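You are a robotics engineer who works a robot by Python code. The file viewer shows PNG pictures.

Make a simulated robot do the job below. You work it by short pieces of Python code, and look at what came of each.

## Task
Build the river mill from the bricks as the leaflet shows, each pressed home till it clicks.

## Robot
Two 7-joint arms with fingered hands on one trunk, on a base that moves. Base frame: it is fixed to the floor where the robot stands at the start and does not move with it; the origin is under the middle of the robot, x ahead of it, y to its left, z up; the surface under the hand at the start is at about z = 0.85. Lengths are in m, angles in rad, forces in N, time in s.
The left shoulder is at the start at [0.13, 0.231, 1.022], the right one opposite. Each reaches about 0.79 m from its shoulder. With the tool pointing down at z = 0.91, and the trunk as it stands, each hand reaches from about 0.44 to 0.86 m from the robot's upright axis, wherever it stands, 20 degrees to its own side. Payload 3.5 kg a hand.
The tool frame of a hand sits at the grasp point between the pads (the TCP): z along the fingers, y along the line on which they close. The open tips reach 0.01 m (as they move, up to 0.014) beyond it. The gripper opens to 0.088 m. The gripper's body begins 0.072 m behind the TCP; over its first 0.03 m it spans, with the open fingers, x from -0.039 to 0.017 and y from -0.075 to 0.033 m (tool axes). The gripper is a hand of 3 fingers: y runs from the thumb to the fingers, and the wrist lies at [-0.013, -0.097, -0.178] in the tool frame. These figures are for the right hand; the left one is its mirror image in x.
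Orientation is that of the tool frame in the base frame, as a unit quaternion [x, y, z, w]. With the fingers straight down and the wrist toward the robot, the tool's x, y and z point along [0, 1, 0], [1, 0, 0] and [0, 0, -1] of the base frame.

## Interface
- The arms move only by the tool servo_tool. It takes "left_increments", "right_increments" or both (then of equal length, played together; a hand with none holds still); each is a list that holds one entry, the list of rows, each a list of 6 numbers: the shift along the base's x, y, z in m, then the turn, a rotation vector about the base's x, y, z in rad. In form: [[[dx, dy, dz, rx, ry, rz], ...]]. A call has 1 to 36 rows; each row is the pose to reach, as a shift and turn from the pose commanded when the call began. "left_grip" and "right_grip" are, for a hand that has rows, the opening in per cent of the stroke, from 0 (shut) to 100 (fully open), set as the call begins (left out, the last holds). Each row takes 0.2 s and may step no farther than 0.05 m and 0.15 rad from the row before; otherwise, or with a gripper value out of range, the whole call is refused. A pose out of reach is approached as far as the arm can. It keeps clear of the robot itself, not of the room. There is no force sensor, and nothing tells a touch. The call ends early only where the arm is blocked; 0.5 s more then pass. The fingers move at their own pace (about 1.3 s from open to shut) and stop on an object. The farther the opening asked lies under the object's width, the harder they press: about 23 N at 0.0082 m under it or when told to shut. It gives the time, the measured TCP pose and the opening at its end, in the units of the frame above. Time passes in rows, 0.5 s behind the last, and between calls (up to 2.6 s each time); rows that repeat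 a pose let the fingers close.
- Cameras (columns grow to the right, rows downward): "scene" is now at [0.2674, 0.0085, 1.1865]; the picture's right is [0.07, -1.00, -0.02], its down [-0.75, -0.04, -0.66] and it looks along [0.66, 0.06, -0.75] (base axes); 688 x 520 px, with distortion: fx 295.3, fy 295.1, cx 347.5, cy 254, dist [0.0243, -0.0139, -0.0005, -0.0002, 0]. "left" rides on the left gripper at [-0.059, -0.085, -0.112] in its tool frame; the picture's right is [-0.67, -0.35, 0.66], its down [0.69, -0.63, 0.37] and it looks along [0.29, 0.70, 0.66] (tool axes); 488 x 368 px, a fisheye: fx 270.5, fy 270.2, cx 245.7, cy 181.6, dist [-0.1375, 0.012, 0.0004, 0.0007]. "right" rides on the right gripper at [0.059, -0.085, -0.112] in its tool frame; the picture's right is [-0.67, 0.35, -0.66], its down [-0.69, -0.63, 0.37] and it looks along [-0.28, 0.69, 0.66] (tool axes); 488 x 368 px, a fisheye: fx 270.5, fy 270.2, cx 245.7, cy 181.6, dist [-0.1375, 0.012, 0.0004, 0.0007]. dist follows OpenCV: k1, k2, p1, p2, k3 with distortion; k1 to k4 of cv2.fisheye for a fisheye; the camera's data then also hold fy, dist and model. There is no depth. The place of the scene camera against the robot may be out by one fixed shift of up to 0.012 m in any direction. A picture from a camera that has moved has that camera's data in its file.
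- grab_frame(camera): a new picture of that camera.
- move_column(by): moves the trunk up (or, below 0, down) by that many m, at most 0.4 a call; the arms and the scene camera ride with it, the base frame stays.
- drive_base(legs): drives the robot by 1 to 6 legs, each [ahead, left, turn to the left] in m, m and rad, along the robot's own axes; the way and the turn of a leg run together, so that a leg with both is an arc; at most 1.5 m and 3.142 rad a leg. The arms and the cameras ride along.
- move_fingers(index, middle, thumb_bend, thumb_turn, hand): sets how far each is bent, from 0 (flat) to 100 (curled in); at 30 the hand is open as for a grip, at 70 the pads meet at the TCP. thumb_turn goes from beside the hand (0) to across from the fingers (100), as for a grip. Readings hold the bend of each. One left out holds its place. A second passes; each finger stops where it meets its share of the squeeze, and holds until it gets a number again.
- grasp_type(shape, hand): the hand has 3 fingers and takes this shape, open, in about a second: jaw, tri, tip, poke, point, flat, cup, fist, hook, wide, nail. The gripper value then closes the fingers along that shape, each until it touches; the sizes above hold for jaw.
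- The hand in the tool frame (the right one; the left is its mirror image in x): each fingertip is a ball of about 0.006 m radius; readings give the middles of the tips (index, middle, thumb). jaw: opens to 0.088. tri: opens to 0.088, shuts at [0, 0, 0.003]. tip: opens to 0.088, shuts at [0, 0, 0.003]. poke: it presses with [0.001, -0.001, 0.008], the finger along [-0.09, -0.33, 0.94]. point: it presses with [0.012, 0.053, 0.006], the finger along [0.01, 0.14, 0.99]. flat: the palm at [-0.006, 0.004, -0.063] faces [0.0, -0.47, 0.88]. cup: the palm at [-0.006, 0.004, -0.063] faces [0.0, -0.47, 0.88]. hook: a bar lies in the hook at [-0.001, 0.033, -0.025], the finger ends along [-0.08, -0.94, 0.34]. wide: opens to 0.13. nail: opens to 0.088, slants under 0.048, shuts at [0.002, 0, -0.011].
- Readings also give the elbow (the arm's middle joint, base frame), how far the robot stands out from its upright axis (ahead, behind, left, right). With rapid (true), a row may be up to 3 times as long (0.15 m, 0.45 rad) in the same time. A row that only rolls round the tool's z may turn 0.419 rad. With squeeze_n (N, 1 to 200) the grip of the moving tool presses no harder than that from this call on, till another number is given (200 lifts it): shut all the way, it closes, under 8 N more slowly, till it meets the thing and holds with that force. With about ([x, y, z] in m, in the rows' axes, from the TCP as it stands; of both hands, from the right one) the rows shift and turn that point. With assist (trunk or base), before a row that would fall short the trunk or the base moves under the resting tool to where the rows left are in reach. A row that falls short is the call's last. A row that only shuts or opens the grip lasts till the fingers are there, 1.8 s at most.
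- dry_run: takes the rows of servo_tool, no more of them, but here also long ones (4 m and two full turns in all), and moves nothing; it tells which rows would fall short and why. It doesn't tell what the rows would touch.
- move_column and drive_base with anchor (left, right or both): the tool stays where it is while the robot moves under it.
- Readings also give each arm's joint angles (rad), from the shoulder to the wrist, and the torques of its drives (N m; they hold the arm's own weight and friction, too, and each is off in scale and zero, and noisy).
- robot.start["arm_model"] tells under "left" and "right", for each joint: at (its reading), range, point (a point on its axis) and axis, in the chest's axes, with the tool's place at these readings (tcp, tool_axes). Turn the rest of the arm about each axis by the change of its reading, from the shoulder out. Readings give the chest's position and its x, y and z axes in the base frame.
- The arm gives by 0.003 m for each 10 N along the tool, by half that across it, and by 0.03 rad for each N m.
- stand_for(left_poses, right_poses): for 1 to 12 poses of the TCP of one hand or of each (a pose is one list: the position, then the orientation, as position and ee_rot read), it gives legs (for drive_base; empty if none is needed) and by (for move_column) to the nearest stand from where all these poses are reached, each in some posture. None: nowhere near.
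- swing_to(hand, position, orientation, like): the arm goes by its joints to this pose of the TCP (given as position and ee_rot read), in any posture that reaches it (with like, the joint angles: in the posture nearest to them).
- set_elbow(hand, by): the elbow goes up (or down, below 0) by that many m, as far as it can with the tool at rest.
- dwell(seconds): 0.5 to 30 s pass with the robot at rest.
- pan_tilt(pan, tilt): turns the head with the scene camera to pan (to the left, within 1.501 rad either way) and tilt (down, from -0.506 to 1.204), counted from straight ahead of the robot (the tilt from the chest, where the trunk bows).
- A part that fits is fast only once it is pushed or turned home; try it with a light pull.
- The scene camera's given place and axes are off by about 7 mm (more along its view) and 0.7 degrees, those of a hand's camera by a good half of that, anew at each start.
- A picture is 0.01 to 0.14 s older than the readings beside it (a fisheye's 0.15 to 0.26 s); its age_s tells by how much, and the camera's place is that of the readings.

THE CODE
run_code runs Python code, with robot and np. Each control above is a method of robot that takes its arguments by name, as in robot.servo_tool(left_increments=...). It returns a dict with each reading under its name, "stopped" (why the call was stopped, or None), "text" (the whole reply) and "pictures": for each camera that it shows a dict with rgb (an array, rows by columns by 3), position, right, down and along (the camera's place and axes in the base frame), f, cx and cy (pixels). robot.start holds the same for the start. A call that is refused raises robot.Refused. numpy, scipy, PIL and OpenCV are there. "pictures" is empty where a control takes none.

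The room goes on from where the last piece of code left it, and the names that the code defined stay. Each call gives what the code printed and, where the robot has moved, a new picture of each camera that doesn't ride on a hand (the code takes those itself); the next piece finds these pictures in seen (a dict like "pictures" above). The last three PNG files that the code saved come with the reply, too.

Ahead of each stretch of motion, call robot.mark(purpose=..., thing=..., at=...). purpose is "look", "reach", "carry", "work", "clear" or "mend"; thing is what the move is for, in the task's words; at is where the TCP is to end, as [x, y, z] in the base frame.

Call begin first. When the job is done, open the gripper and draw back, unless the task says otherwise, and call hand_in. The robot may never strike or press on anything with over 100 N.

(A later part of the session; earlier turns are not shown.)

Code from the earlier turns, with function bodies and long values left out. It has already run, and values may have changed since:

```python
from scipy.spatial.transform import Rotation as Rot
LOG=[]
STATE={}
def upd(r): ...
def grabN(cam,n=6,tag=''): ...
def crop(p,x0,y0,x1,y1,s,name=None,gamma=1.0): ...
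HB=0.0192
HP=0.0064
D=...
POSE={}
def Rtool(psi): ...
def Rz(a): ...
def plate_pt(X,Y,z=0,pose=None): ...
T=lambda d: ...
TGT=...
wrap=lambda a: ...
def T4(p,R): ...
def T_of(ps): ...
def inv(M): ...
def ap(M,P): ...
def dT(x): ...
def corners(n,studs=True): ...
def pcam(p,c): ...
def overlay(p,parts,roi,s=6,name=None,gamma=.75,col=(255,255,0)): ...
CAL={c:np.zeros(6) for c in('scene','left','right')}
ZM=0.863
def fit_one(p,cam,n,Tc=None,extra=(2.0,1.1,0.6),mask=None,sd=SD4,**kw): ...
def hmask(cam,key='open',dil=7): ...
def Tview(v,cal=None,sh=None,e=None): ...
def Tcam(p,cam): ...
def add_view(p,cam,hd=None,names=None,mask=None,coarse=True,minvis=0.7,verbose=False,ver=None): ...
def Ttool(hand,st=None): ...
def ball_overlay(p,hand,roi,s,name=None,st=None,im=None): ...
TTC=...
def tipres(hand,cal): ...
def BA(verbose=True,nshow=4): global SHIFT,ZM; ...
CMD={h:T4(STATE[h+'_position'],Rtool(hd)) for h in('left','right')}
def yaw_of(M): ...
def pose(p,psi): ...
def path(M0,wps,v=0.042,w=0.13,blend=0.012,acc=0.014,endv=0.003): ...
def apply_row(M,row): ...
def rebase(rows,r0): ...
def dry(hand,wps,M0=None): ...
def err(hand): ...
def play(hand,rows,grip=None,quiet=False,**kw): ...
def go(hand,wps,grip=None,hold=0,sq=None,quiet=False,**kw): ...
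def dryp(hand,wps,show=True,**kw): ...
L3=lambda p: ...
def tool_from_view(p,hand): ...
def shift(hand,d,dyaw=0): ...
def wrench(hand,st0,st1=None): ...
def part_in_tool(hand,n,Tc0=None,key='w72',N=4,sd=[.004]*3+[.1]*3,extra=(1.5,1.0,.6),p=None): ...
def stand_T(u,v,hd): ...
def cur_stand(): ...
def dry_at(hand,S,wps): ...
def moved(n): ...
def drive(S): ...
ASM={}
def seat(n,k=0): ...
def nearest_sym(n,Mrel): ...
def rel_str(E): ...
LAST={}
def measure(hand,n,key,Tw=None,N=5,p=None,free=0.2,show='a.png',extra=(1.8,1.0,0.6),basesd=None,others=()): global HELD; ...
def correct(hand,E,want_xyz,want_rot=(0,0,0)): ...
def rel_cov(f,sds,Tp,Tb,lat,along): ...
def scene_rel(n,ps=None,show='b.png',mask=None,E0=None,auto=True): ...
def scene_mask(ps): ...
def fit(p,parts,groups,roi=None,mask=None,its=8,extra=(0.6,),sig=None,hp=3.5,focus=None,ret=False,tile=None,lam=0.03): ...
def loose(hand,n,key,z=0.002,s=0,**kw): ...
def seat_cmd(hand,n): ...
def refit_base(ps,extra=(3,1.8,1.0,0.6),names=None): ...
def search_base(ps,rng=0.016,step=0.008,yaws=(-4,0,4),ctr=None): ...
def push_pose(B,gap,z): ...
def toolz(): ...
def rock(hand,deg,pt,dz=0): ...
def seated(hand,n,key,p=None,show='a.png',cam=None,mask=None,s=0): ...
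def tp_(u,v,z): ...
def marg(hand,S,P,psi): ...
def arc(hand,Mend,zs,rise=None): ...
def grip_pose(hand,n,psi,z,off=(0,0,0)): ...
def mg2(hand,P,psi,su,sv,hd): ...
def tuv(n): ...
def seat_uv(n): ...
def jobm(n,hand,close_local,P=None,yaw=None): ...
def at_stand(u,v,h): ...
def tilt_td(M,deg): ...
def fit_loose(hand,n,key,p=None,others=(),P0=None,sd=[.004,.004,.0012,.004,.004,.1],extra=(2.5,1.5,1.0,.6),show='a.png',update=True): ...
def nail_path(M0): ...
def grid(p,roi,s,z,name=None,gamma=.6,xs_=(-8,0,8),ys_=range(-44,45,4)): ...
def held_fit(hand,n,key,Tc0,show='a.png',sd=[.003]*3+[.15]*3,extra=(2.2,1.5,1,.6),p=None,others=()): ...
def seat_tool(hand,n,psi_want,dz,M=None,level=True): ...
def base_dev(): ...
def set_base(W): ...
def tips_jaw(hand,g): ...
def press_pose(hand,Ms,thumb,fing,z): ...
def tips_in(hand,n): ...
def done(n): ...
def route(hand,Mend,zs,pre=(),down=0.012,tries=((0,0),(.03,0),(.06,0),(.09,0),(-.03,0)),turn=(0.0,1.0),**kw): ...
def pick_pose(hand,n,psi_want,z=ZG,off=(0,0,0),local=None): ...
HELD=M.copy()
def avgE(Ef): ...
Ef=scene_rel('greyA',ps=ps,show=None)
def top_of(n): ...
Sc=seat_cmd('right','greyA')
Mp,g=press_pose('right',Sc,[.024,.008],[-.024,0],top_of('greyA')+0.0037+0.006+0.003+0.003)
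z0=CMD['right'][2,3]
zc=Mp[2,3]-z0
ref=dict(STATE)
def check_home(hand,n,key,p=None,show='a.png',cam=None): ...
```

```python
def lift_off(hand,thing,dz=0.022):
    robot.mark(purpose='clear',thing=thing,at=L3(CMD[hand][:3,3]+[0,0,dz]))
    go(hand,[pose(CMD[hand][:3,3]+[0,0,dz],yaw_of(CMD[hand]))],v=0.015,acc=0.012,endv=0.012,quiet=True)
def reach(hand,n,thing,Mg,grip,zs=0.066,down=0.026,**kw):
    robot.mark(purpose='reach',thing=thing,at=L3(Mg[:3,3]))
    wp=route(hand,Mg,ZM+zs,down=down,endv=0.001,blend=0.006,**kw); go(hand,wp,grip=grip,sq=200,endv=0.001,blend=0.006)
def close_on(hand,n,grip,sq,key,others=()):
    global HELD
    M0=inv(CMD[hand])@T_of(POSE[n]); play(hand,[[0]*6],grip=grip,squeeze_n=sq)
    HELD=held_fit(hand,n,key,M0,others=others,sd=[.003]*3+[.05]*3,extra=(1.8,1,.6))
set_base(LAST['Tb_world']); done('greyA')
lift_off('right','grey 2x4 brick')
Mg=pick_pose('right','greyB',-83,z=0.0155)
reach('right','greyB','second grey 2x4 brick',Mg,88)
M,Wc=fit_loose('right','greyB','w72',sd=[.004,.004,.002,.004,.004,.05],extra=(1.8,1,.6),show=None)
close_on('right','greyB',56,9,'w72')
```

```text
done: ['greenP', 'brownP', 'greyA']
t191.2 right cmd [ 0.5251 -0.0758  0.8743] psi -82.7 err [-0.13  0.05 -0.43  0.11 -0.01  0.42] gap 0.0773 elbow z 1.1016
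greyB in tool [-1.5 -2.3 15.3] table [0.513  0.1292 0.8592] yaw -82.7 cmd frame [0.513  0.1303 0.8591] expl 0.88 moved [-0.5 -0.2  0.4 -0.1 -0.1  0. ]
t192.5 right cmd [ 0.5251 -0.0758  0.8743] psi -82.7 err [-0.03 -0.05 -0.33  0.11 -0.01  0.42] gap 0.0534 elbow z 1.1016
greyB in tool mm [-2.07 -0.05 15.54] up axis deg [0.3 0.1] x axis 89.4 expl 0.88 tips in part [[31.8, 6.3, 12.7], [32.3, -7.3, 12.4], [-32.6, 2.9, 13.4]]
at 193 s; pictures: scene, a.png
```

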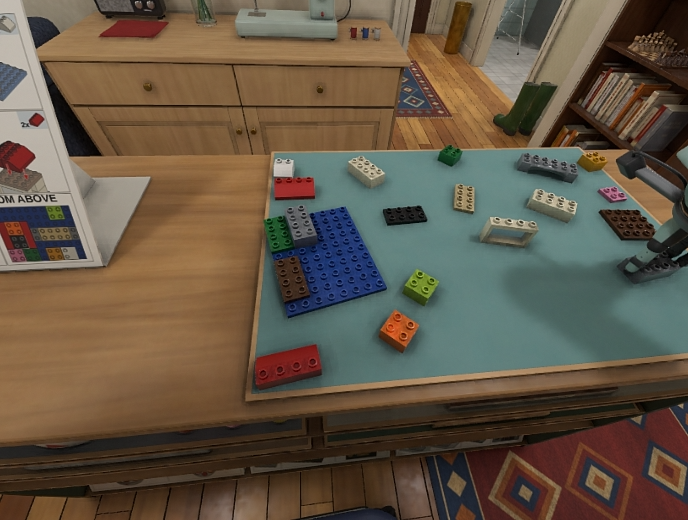

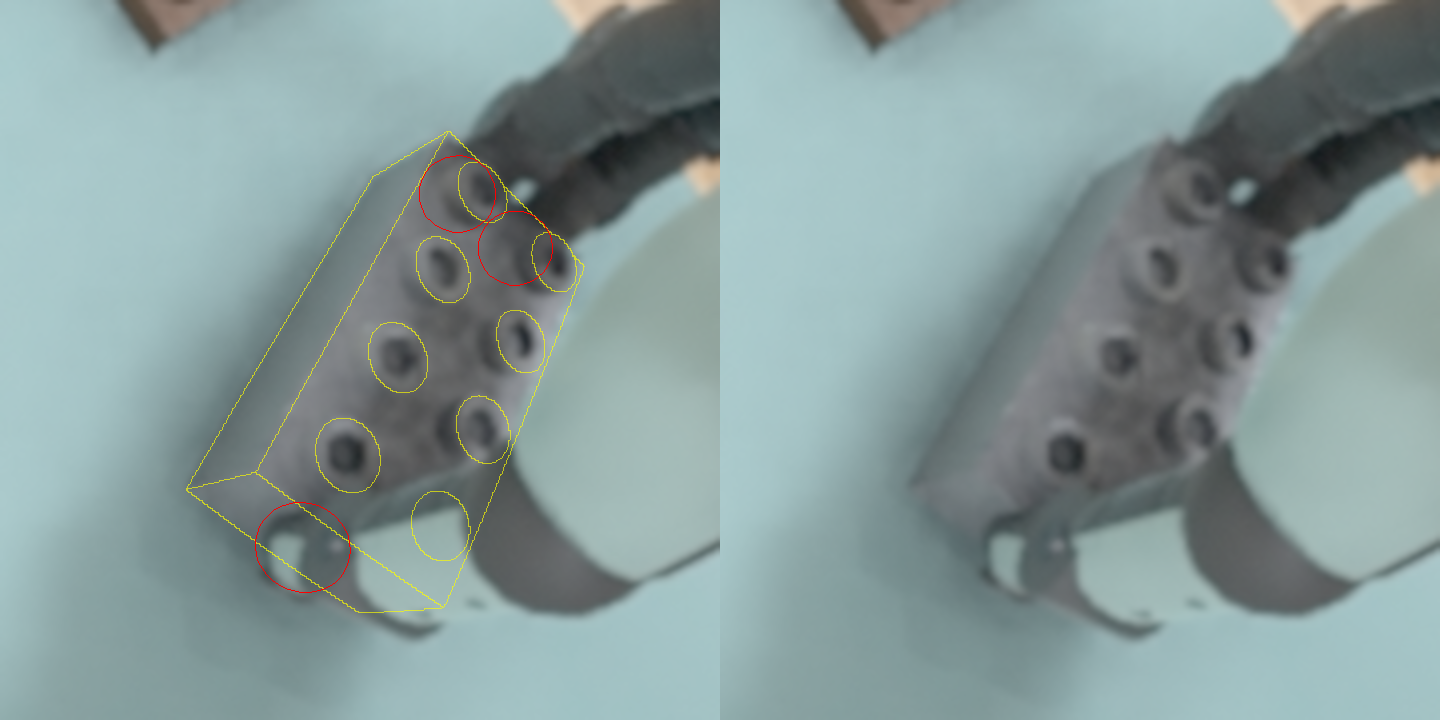

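```python
def plate_vec(X,Y,Z=0): return Rz(POSE['base'][3])@np.array([X,Y,Z])
def carry(hand,n,thing,psi_want,dz,zs,key,off=(0,0),down=0.024,lift=0.022,free=0.05,**kw):
    global Ef
    Mh=seat_tool(hand,n,psi_want,dz); Mh[:3,3]+=plate_vec(*off)
    robot.mark(purpose='carry',thing=thing,at=L3(seat_tool(hand,n,psi_want,0)[:3,3]))
    pk=dict(endv=0.0006,blend=0.006); pk.update(kw)
    wp=route(hand,Mh,ZM+zs,pre=[shift(hand,[0,0,lift])],down=down,**pk); pk.pop('turn',None); pk.pop('tries',None)
    go(hand,wp,**pk); return look(hand,n,key,free)
def look(hand,n,key,free=0.05,show=None):
    global Ef
    measure(hand,n,key,N=4,free=free); Ef=avgE(scene_rel(n,ps=grabN('scene',4),show=show)); return Ef
carry('right','greyB','second grey 2x4 brick',13,0.009,0.076,'w72',off=(0,0.0032));
```

```text
t197.4 right cmd [0.7937 0.293  0.8898] psi 13.0 err [-0.33  0.31  1.43  0.17  0.15  0.45] gap 0.0537 elbow z 1.099
greyB vs seat dXYZ [-1.61  2.52  9.87] rot [ 0.1  -0.33  0.37] expl 0.92 sd mm [[0.01, 0.01, 0.03], [0.22, 0.15, 0.22]] | base shift [ 0.6 -0.3 -0.  -0.2 -0.2  0.2]
   in tool [-1.67 -1.04 14.9 ] tilt [0.1 0.3]
   scene dXYZ [-2.39  3.38  8.6 ] rot [-0.51 -1.35 -0.78] expl 0.90 chi 2.0 => fused [-2.    2.89  9.19] +- [0.49 0.32 0.65]
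at 197 s; pictures: scene, a.png
```

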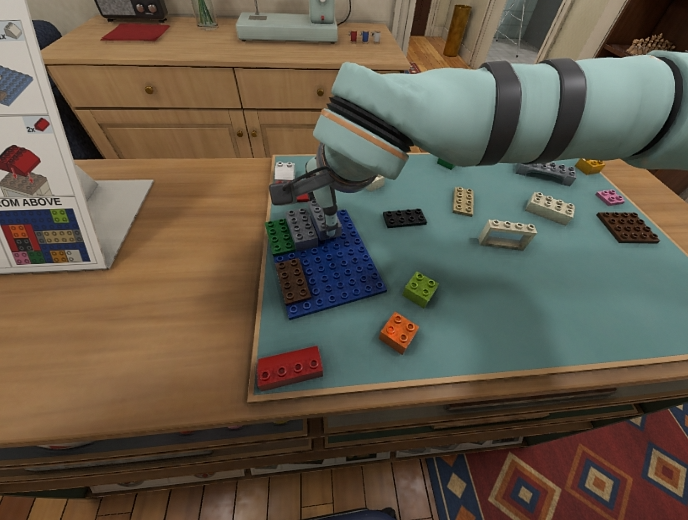

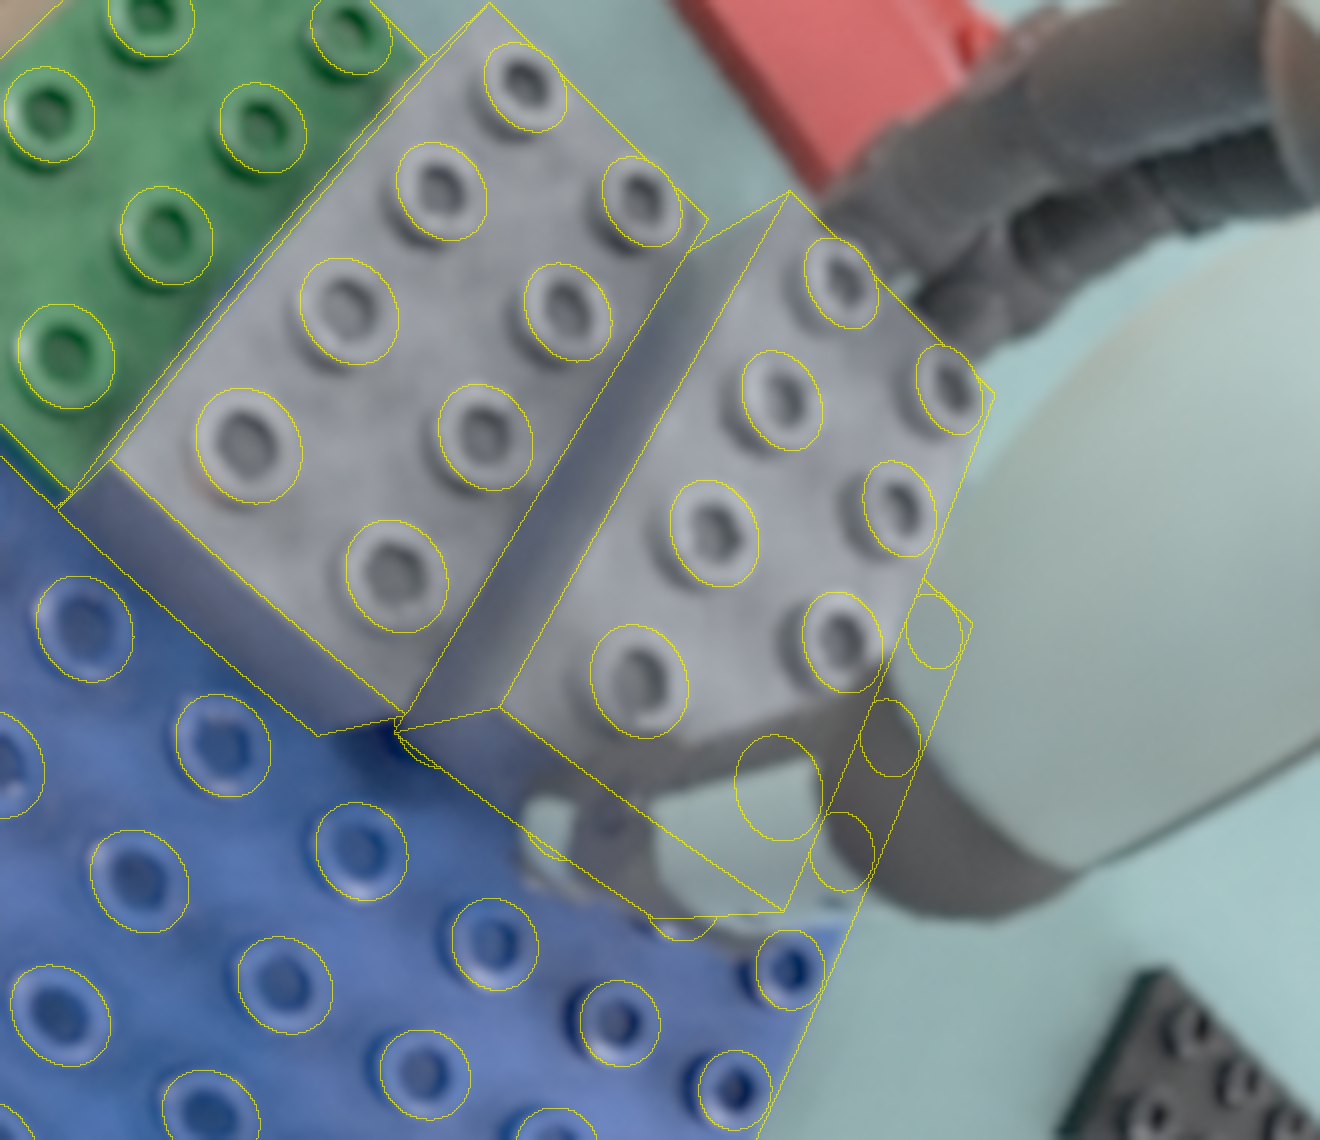

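```python
def set_down(hand,n,key,zc=0.0050,ze=0.0010,bias=(0,0),free=0.05):
    global Ef,ref
    ref=dict(STATE)
    go(hand,[correct(hand,Ef,[bias[0],bias[1],zc]),correct(hand,Ef,[bias[0],bias[1],ze])],v=0.003,acc=0.004,endv=0.0008,blend=0.0005); print('F',wrench(hand,ref).round(1))
    loose(hand,n,key,z=0.003,N=4,free=free,extra=(1.5,1,.6)); Ef=avgE(scene_rel(n,ps=grabN('scene',4),show=None)); print('tips',tips_in(hand,n))
set_down('right','greyB','w72')
```

```text
t198.7 right cmd [0.792  0.2962 0.8816] psi 13.0 err [ 0.56 -0.3   3.12  0.25  0.53  0.48] gap 0.0544 elbow z 1.0962
F [-1.3  0.1  6.8]
greyB vs seat dXYZ [ 0.33 -0.27  3.96] rot [-0.44  0.16  0.05] expl 0.92 sd mm [[0.01, 0.01, 0.03], [0.22, 0.14, 0.21]] | base shift [-0.  -0.1 -0.3 -0.2 -0.2  0. ]
   scene dXYZ [ 0.43 -0.01  4.02] rot [-0.36  0.42 -0.86] expl 0.89 chi 0.3 => fused [ 0.21 -0.15  3.78] +- [0.51 0.33 0.66]
tips [[-32.4, -5.9, 13.9], [-32.7, 7.5, 15.0], [32.3, -2.3, 15.5]]
at 199 s; pictures: scene, a.png
```

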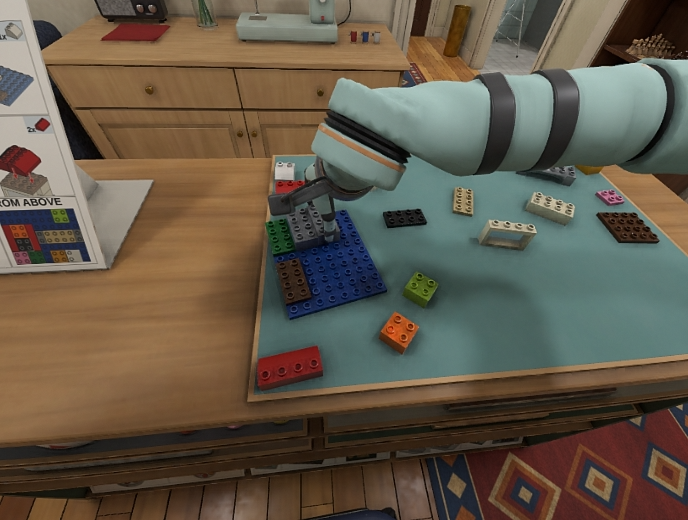

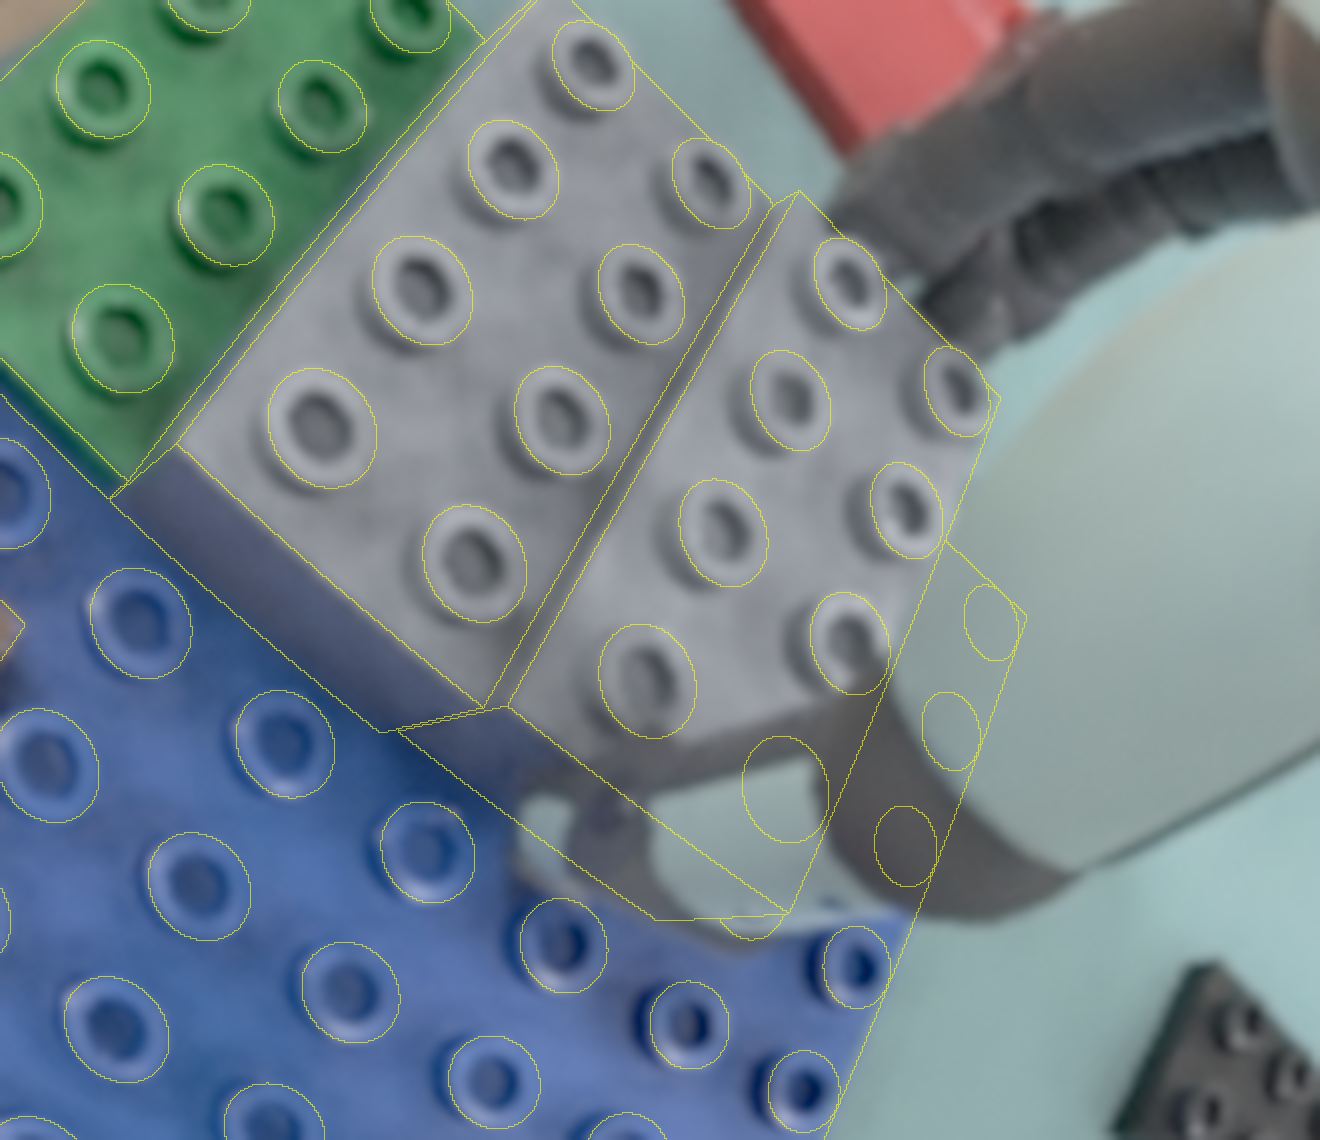

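```python
def regrip_top(hand,n,thumb,fing,open_to,key='w36',tilt=1.5,clear=0.003,top=None,look_=True):
    global ref
    Sc=seat_cmd(hand,n); Sc[2,3]=ZM+HP+TGT[n][2]
    Mp,g=press_pose(hand,Sc,thumb,fing,(top or top_of(n))+0.0037+0.006+0.003+clear); Mp=tilt_td(Mp,tilt)
    zc=Mp[2,3]-CMD[hand][2,3]
    robot.mark(purpose='work',thing=THING[n]+' (press home)',at=L3(Mp[:3,3]-[0,0,clear+0.003]))
    play(hand,[[0,0,.0015,0,0,0],[0,0,.004,0,0,0],[0,0,max(.004,zc*.65),0,0,0],[0,0,max(.004,zc+0.001),0,0,0]],grip=open_to,squeeze_n=200,quiet=True)
    go(hand,[Mp],grip=g,v=0.004,w=0.07,endv=0.001); ref=dict(STATE)
    if look_: loose(hand,n,key,z=0.003,N=3,free=0.05,extra=(1.5,1,.6)); print(tips_in(hand,n)); base_dev()
THING=dict(greyB='second grey 2x4 brick',pink='pink 2x2 plate',yellow='yellow 2x2 brick',white='white slope',arch='grey arch',tan='tan 2x4 plate',creamB='cream 2x4 brick',creamA='second cream 2x4 brick',window='window',brown44='brown 4x4 plate',redF='red roof slope',redN='second red roof slope',black='black 2x4 plate',orange='orange 2x2 brick',round='round brown brick',green22='green 2x2 brick',lime='lime 2x2 brick')
regrip_top('right','greyB',[.024,.008],[-.024,0],80)
```

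```text
t201.2 right cmd [0.7908 0.2917 0.9029] psi 24.7 err [-0.14  1.06 -1.23  0.28  0.37  0.23] gap 0.0352 elbow z 1.0982
greyB vs seat dXYZ [-0.24  0.16  3.06] rot [-0.32  0.2   0.01] expl 0.91 sd mm [[0.01, 0.01, 0.03], [0.2, 0.12, 0.21]] | base shift [-0.  -0.1 -0.2 -0.1 -0.1  0. ]
[[-21.8, -7.0, 35.2], [-24.6, 6.6, 36.1], [24.1, 6.9, 34.2]]
base off: mm [ 1.3 -1.3  0.3] deg [-0.04 -0.29  0.01]
at 201 s; pictures: scene, a.png
```

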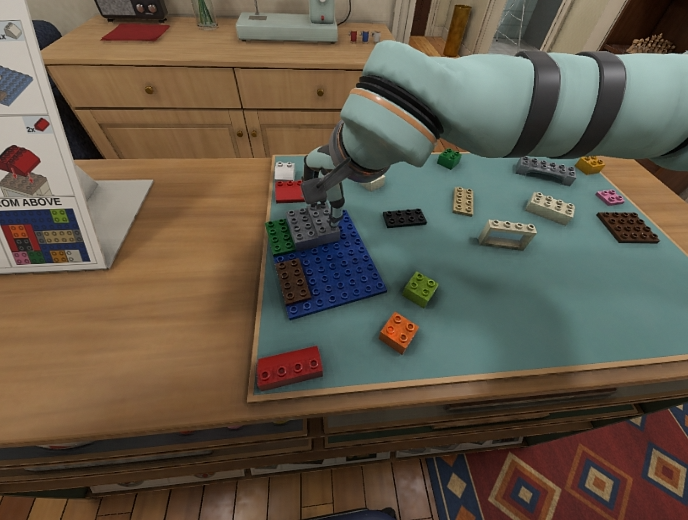

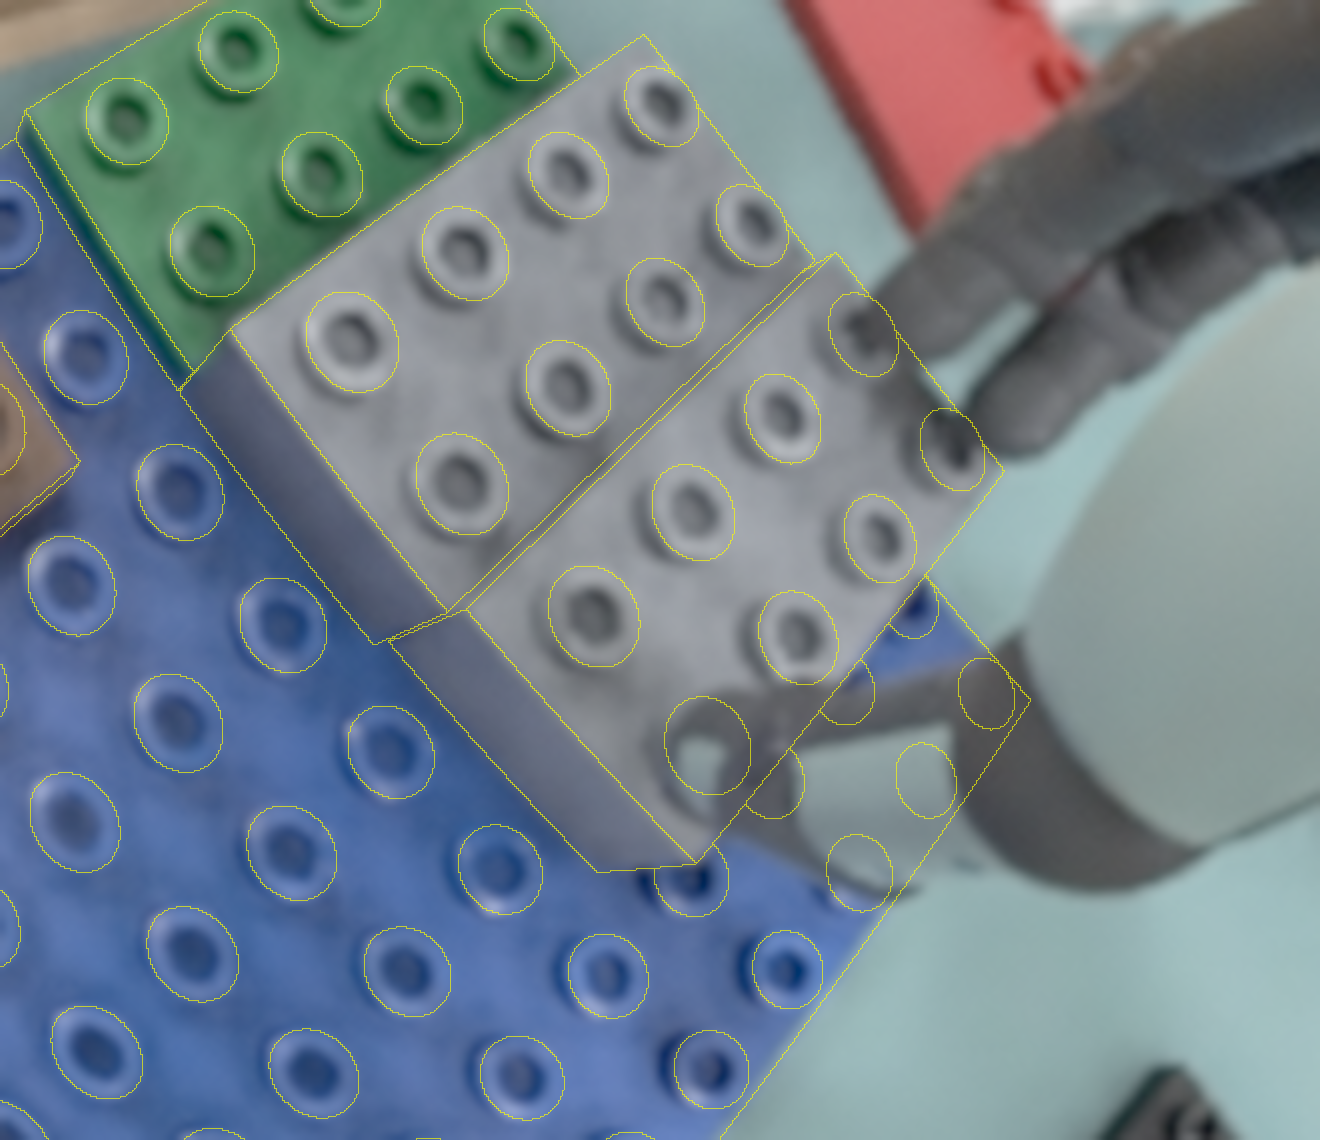

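```python
def press(hand,n,dz,key='w36'):
    go(hand,[shift(hand,[0,0,-dz])],v=0.0035,endv=0.0006,acc=0.003); print('F',wrench(hand,ref).round(1))
    z=check_home(hand,n,key); print(tips_in(hand,n)); base_dev(); return z
z=press('right','greyB',0.0155)
```

```text
t202.9 right cmd [0.7908 0.2917 0.8874] psi 24.7 err [ 0.56  0.96  8.77  0.3  -0.76  0.31] gap 0.0366 elbow z 1.0946
F [-1.4  2.7 24. ]
greyB [right] corner gaps mm [ 0.11 -0.1  -0.25 -0.04] mean -0.07 expl 0.94 (other start: 1.59, 0.82)
[[-22.6, -7.9, 27.1], [-24.3, 6.5, 28.6], [26.2, 6.5, 26.3]]
base off: mm [ 0.8 -1.4  1.2] deg [-0.11 -0.17  0.17]
at 203 s; pictures: scene, a.png
```

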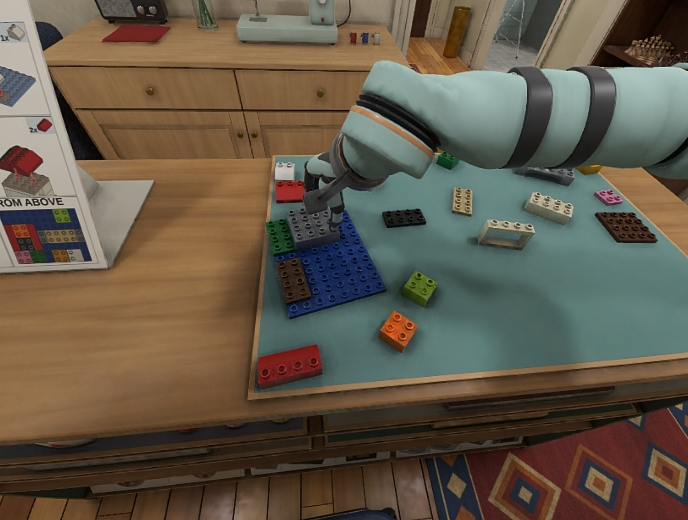

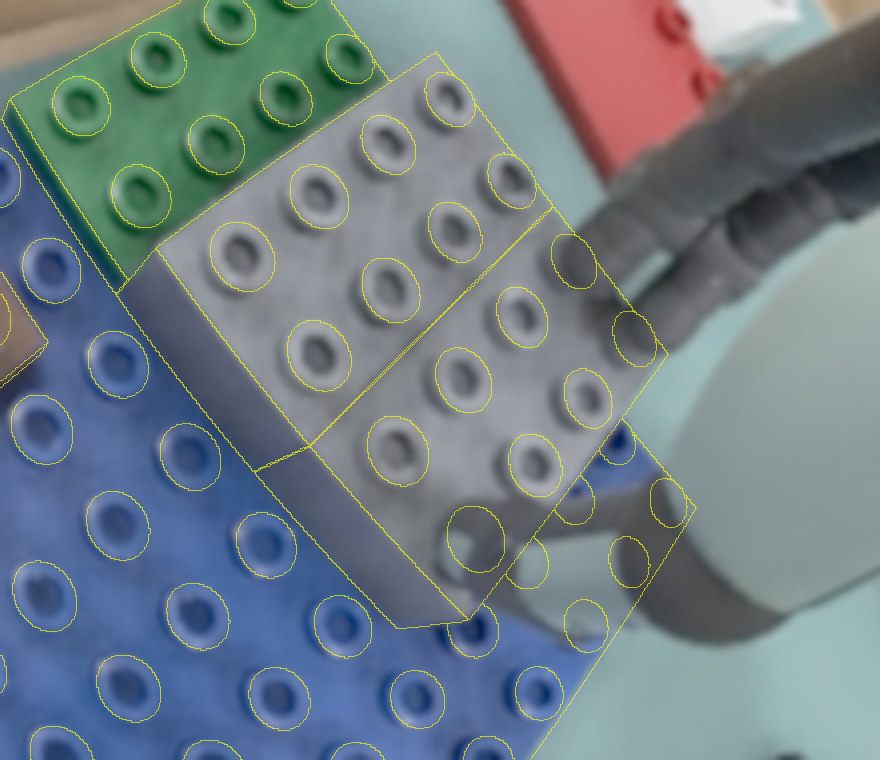

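```python
set_base(LAST['Tb_world']); done('greyB')
lift_off('right',THING['greyB'],0.026)
def nail_pose(hand,n,psi_want,z,local=None):
    c=[POSE[n][3]+k*np.pi/2 for k in range(4) if local is None or k%2==local//90]; psi=min(c,key=lambda p:abs(wrap(p-T(psi_want))))
    return pose(POSE[n][:3]-Rtool(psi)@np.array([0.0008*(1 if hand=='right' else -1),0,0])+[0,0,z],psi)
Mg=nail_pose('right','pink',-83,-0.0055)
robot.mark(purpose='reach',thing=THING['pink'],at=L3(Mg[:3,3]))
upd(robot.grasp_type(shape='nail',hand='right'))
reach('right','pink',THING['pink'],Mg,47,zs=0.06,down=0.03)
ref=dict(STATE); print(STATE['right_fingertips'],STATE['right_joint torques'])
M,Wc=fit_loose('right','pink','n42',sd=[.004,.004,.002,.004,.004,.05],extra=(1.8,1,.6))
```

```text
done: ['greenP', 'brownP', 'greyA', 'greyB']
t209.5 right cmd [ 0.6449 -0.197   0.8533] psi -82.5 err [-0.04 -0.09  0.77 -0.01 -0.11  0.35] gap 0.0421 elbow z 1.0802
[[0.0001, 0.0266, -0.0105], [-0.0082, -0.0031, -0.0404], [0.0008, -0.0288, -0.0111]] [11.62, 3.09, 6.82, -1.5, -0.13, -0.16, -0.04]
pink in tool [ 0.2 -0.9 -4.1] table [0.6722 0.0603 0.8575] yaw -81.4 cmd frame [0.6717 0.0622 0.8575] expl 0.89 moved [ 1.1 -0.3 -1.4  0.1 -0.1  1.1]
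at 209 s; pictures: scene, a.png
```

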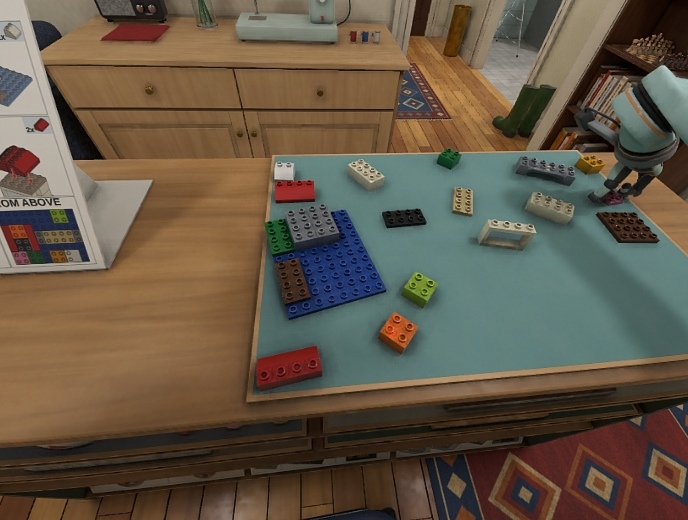

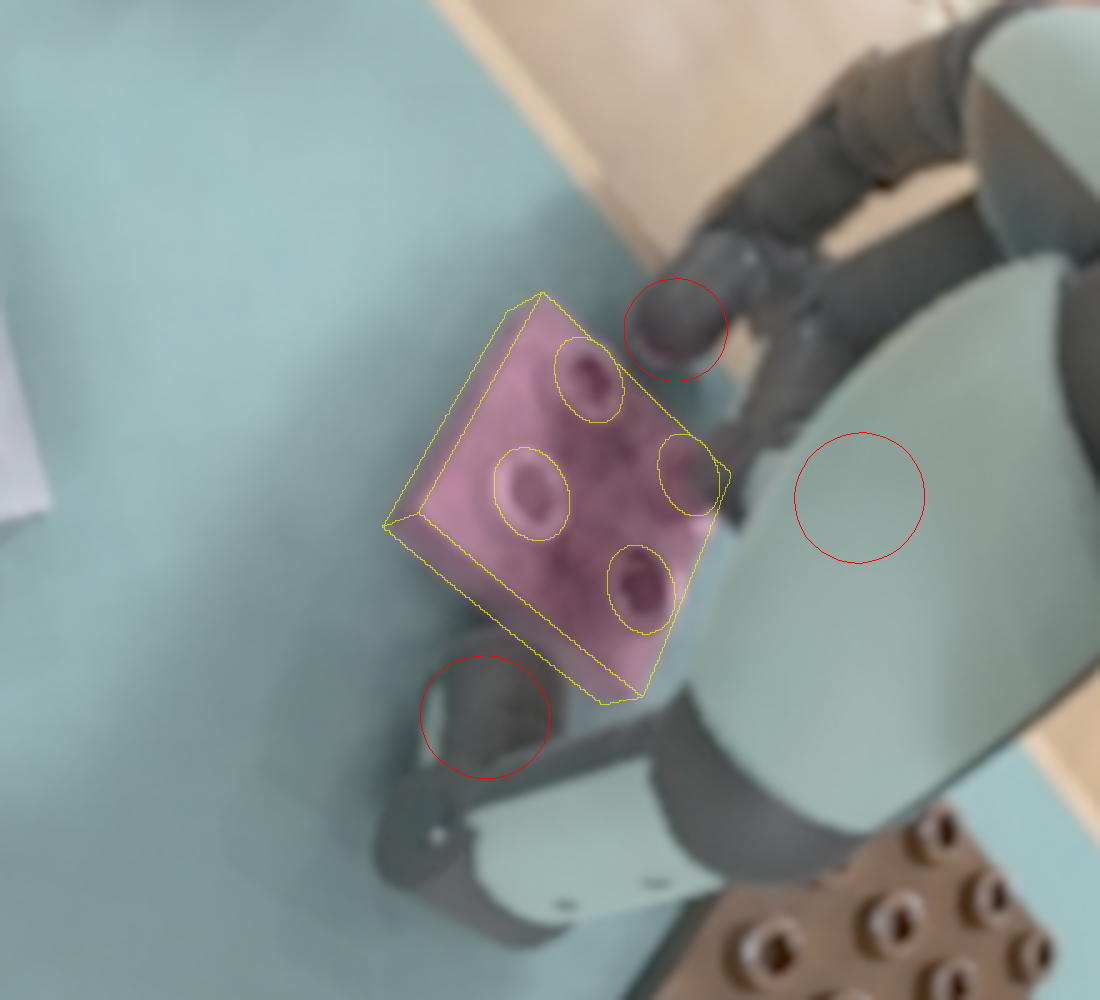

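```python
play('right',[[0,0,-.002,0,0,0]]*3,grip=20,squeeze_n=4); print('F',wrench('right',ref).round(1))
M=held_fit('right','pink','n25',M,show='b.png')
robot.mark(purpose='carry',thing=THING['pink'],at=L3(plate_pt(1,1,HP)))
play('right',[[0,0,z,0,0,0] for z in (.006,.014,.021,.024)])
M=held_fit('right','pink','n25',M)
```

```text
t210.7 right cmd [ 0.6449 -0.197   0.8513] psi -82.5 err [ 0.76 -0.09  0.37 -0.01 -0.11  0.35] gap 0.0277 elbow z 1.077
F [ 1.4 -0.   0.4]
pink in tool mm [ 1.6  -0.36 -9.31] up axis deg [ 0.7 -4.8] x axis 87.6 expl 0.87 tips in part [[20.2, -0.5, 0.5], [0.3, -10.4, 36.4], [-18.3, -0.5, 4.4]]
t212.0 right cmd [ 0.6449 -0.197   0.8753] psi -82.5 err [-0.34 -0.79 -1.53  0.11 -0.01  0.35] gap 0.0238 elbow z 1.0857
pink in tool mm [  2.49  -1.41 -10.82] up axis deg [ 0.8 -1.8] x axis 88.8 expl 0.80 tips in part [[19.1, -0.9, -0.2], [-0.4, -11.2, 34.9], [-16.0, 0.4, 1.1]]
at 212 s; pictures: scene, b.png, a.png
```

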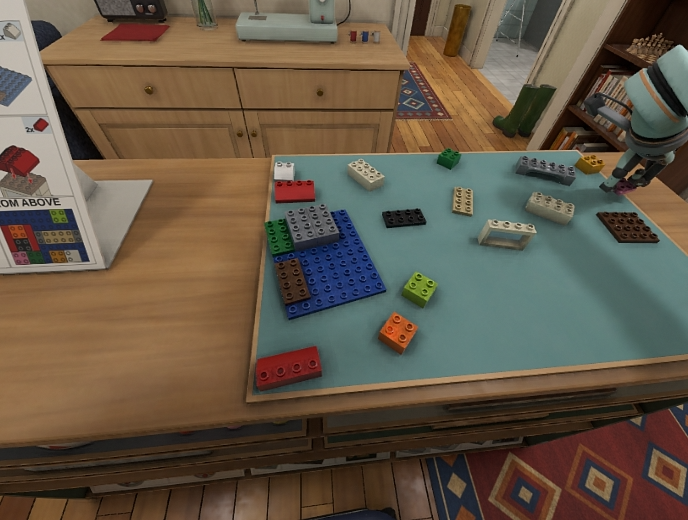

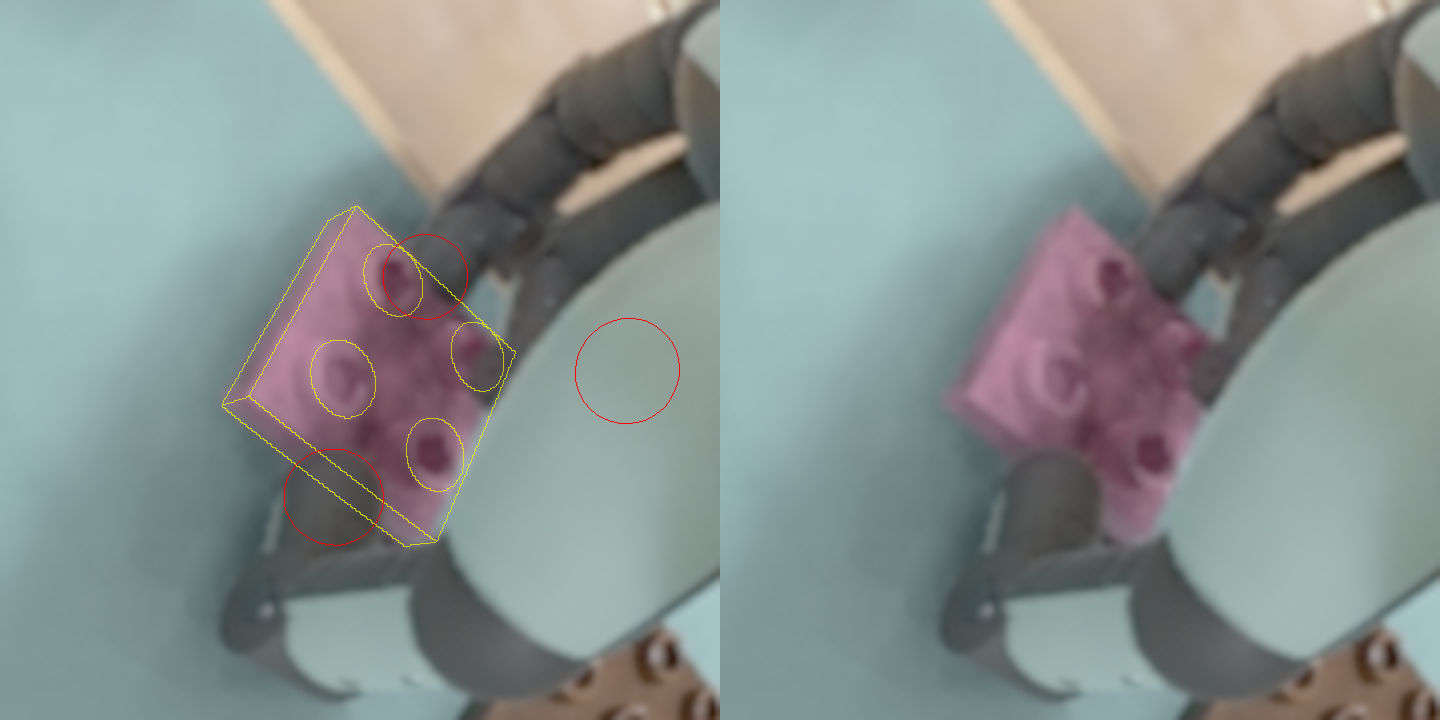

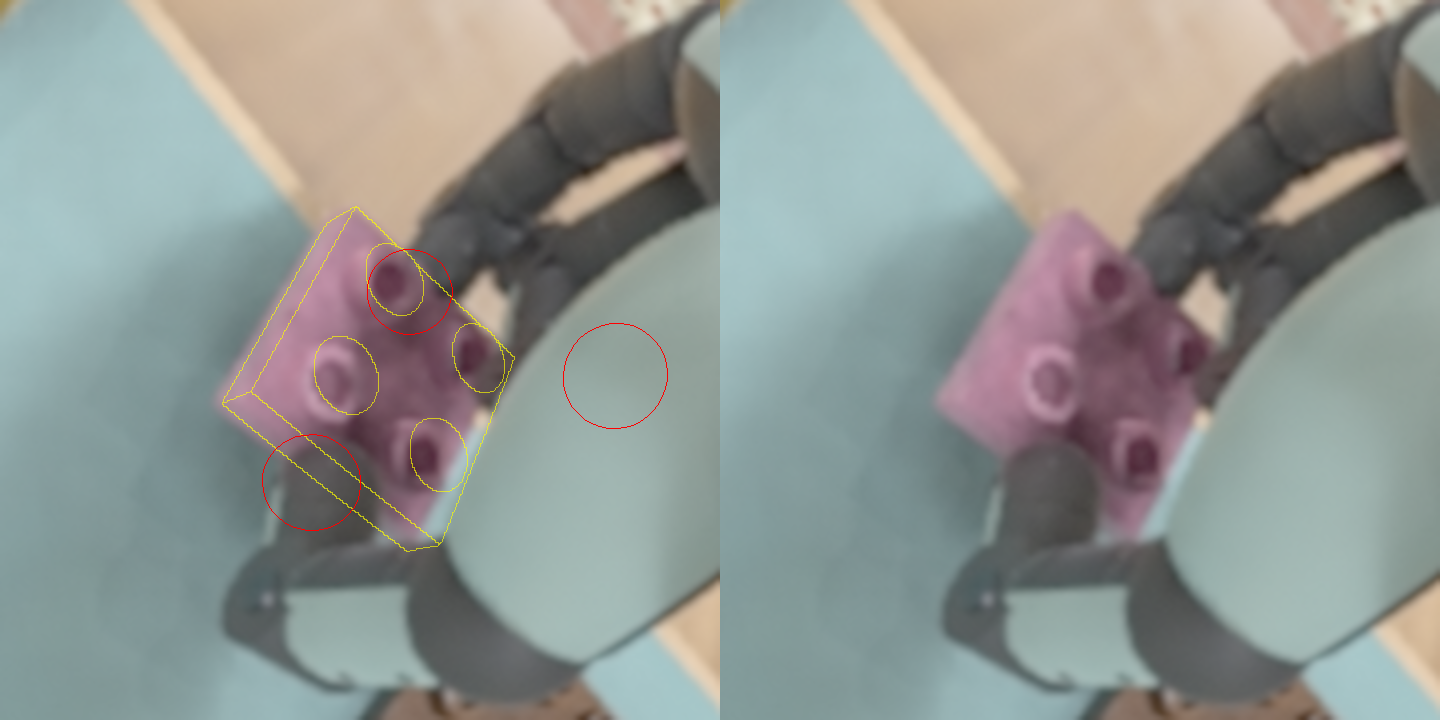

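```python
pr=LOG[-1]['p']; res=[]
for z0 in (-4,-8):
  for rx in (-14,-6,4):
    for ry in (-12,0,12):
        Tc0=T4([0.001,-0.0005,z0*1e-3],Rot.from_rotvec(np.radians([rx,ry,0])).as_matrix()@np.diag([1.,-1,-1]))
        C=TTC['right']@dT(CAL['right']); f=fit_one(pr,'right','pink',Tc=inv(C)@Tc0,mask=hmask('right','n25',7),sd=[.003]*3+[.25]*3,extra=(1.5,1,.6)); M_=C@f['parts'][0][1]
        res.append((f['expl'],M_))
res.sort(key=lambda r:-r[0])
for e,M_ in res[:8]: print(round(e,3),(M_[:3,3]*1e3).round(1),np.degrees(M_[:2,2]).round(1),np.degrees(np.arctan2(M_[1,0],M_[0,0])).round(1))
M=held_fit('right','pink','n25',res[0][1],p=pr,extra=(.6,))
crop(seen['scene'],585,150,665,220,12,'b.png',.6)
```

```text
0.878 [ 2.   1.1 -7.4] [-1.8 -9.2] -3.1
0.868 [ 2.1  0.7 -7.8] [-1.6 -8.8] -2.7
0.867 [ 2.2  0.4 -8. ] [-1.3 -8.9] -2.1
0.842 [ 2.9  1.4 -7. ] [-4.3 -8.7] -5.7
0.833 [ 4.  -0.5 -7.2] [-5.  -2.5] -6.6
0.827 [ 4.3 -2.4 -8.6] [-4.1 -0.7] -4.3
0.826 [  3.6  -3.9 -13.4] [ 2.6 -0.2] 0.1
0.824 [  3.5  -3.7 -13.2] [ 2.4 -0.4] 0.3
pink in tool mm [ 1.93  1.24 -7.17] up axis deg [-1.6 -8.7] x axis -2.9 expl 0.87 tips in part [[-0.7, -16.9, 1.5], [-9.2, -1.6, 39.1], [1.7, 17.7, 7.0]]
at 212 s; pictures: a.png, b.png
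```

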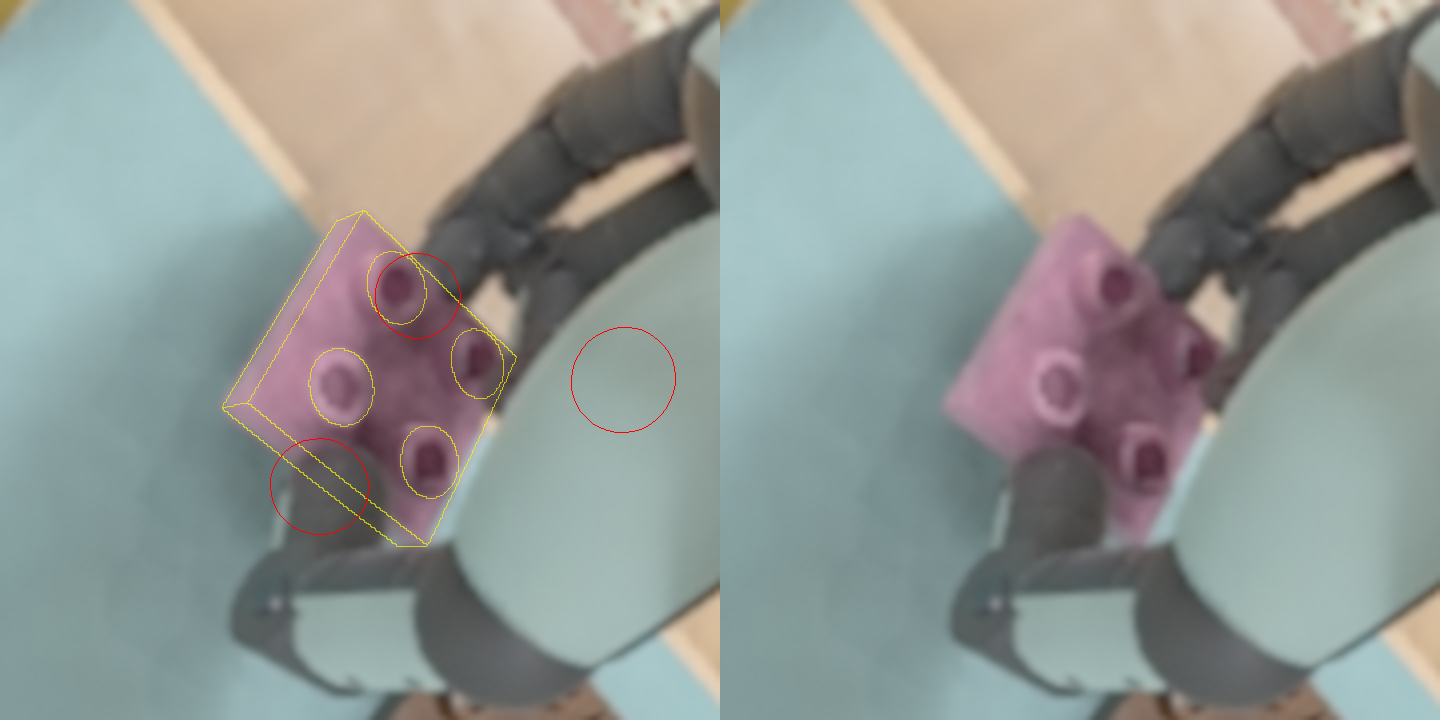

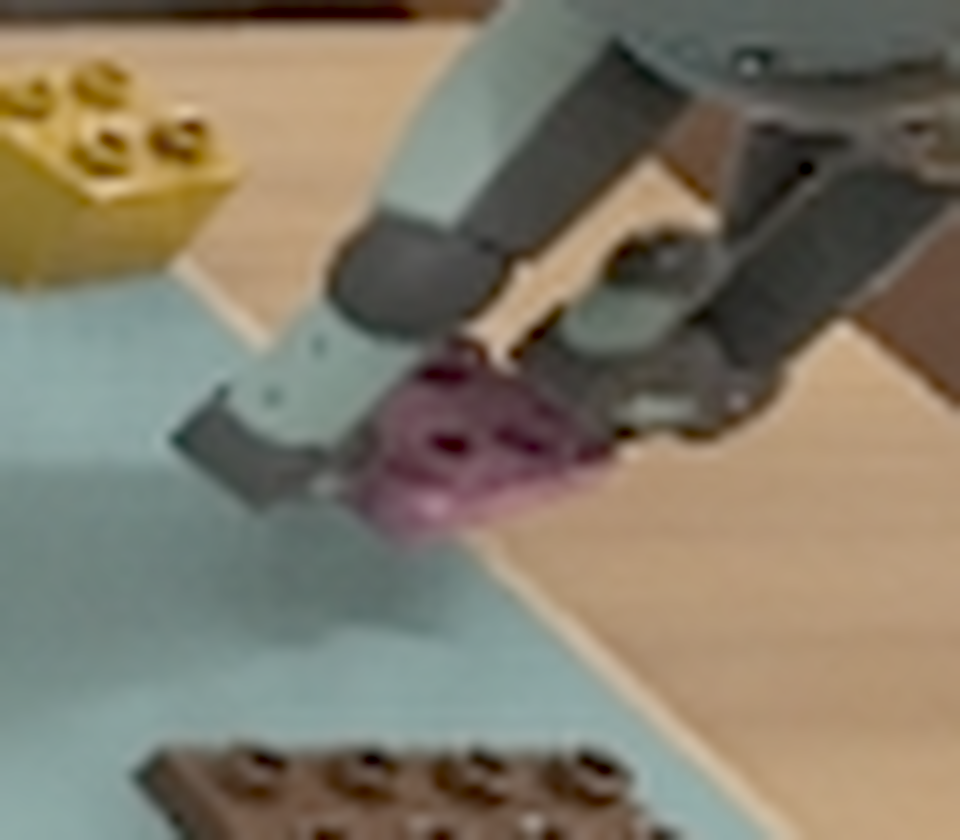

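```python
HELD=M.copy()
carry('right','pink',THING['pink'],13,0.011,0.062,'n25',off=(0,-0.003),down=0.02,lift=0.012,free=0.15,v=0.038,acc=0.010);
scene_rel('pink',ps=LAST['ps'],show='b.png');
```

```text
t216.9 right cmd [0.8174 0.358  0.8755] psi 10.9 err [-1.06 -0.42  0.84  0.19  0.31  0.28] gap 0.0236 elbow z 1.0899
pink vs seat dXYZ [ 0.16 -4.9  11.81] rot [0.48 8.86 0.53] expl 0.95 sd mm [[0.02, 0.04, 0.06], [0.13, 0.13, 0.19]] | base shift [-1.3  0.4  0.1 -0.   0.2  0.1]
   in tool [ 2.32  1.23 -7.61] tilt [ 0.1 -9.2]
   scene dXYZ [ 0.44 -5.09 12.62] rot [1.15 9.86 2.19] expl 0.90 chi 0.8 => fused [ 0.34 -5.05 12.12] +- [0.44 0.29 0.54]
   scene dXYZ [ 0.44 -5.09 12.62] rot [1.15 9.86 2.19] expl 0.90 chi 0.8 => fused [ 0.34 -5.05 12.12] +- [0.44 0.29 0.54]
at 217 s; pictures: scene, a.png, b.png
```

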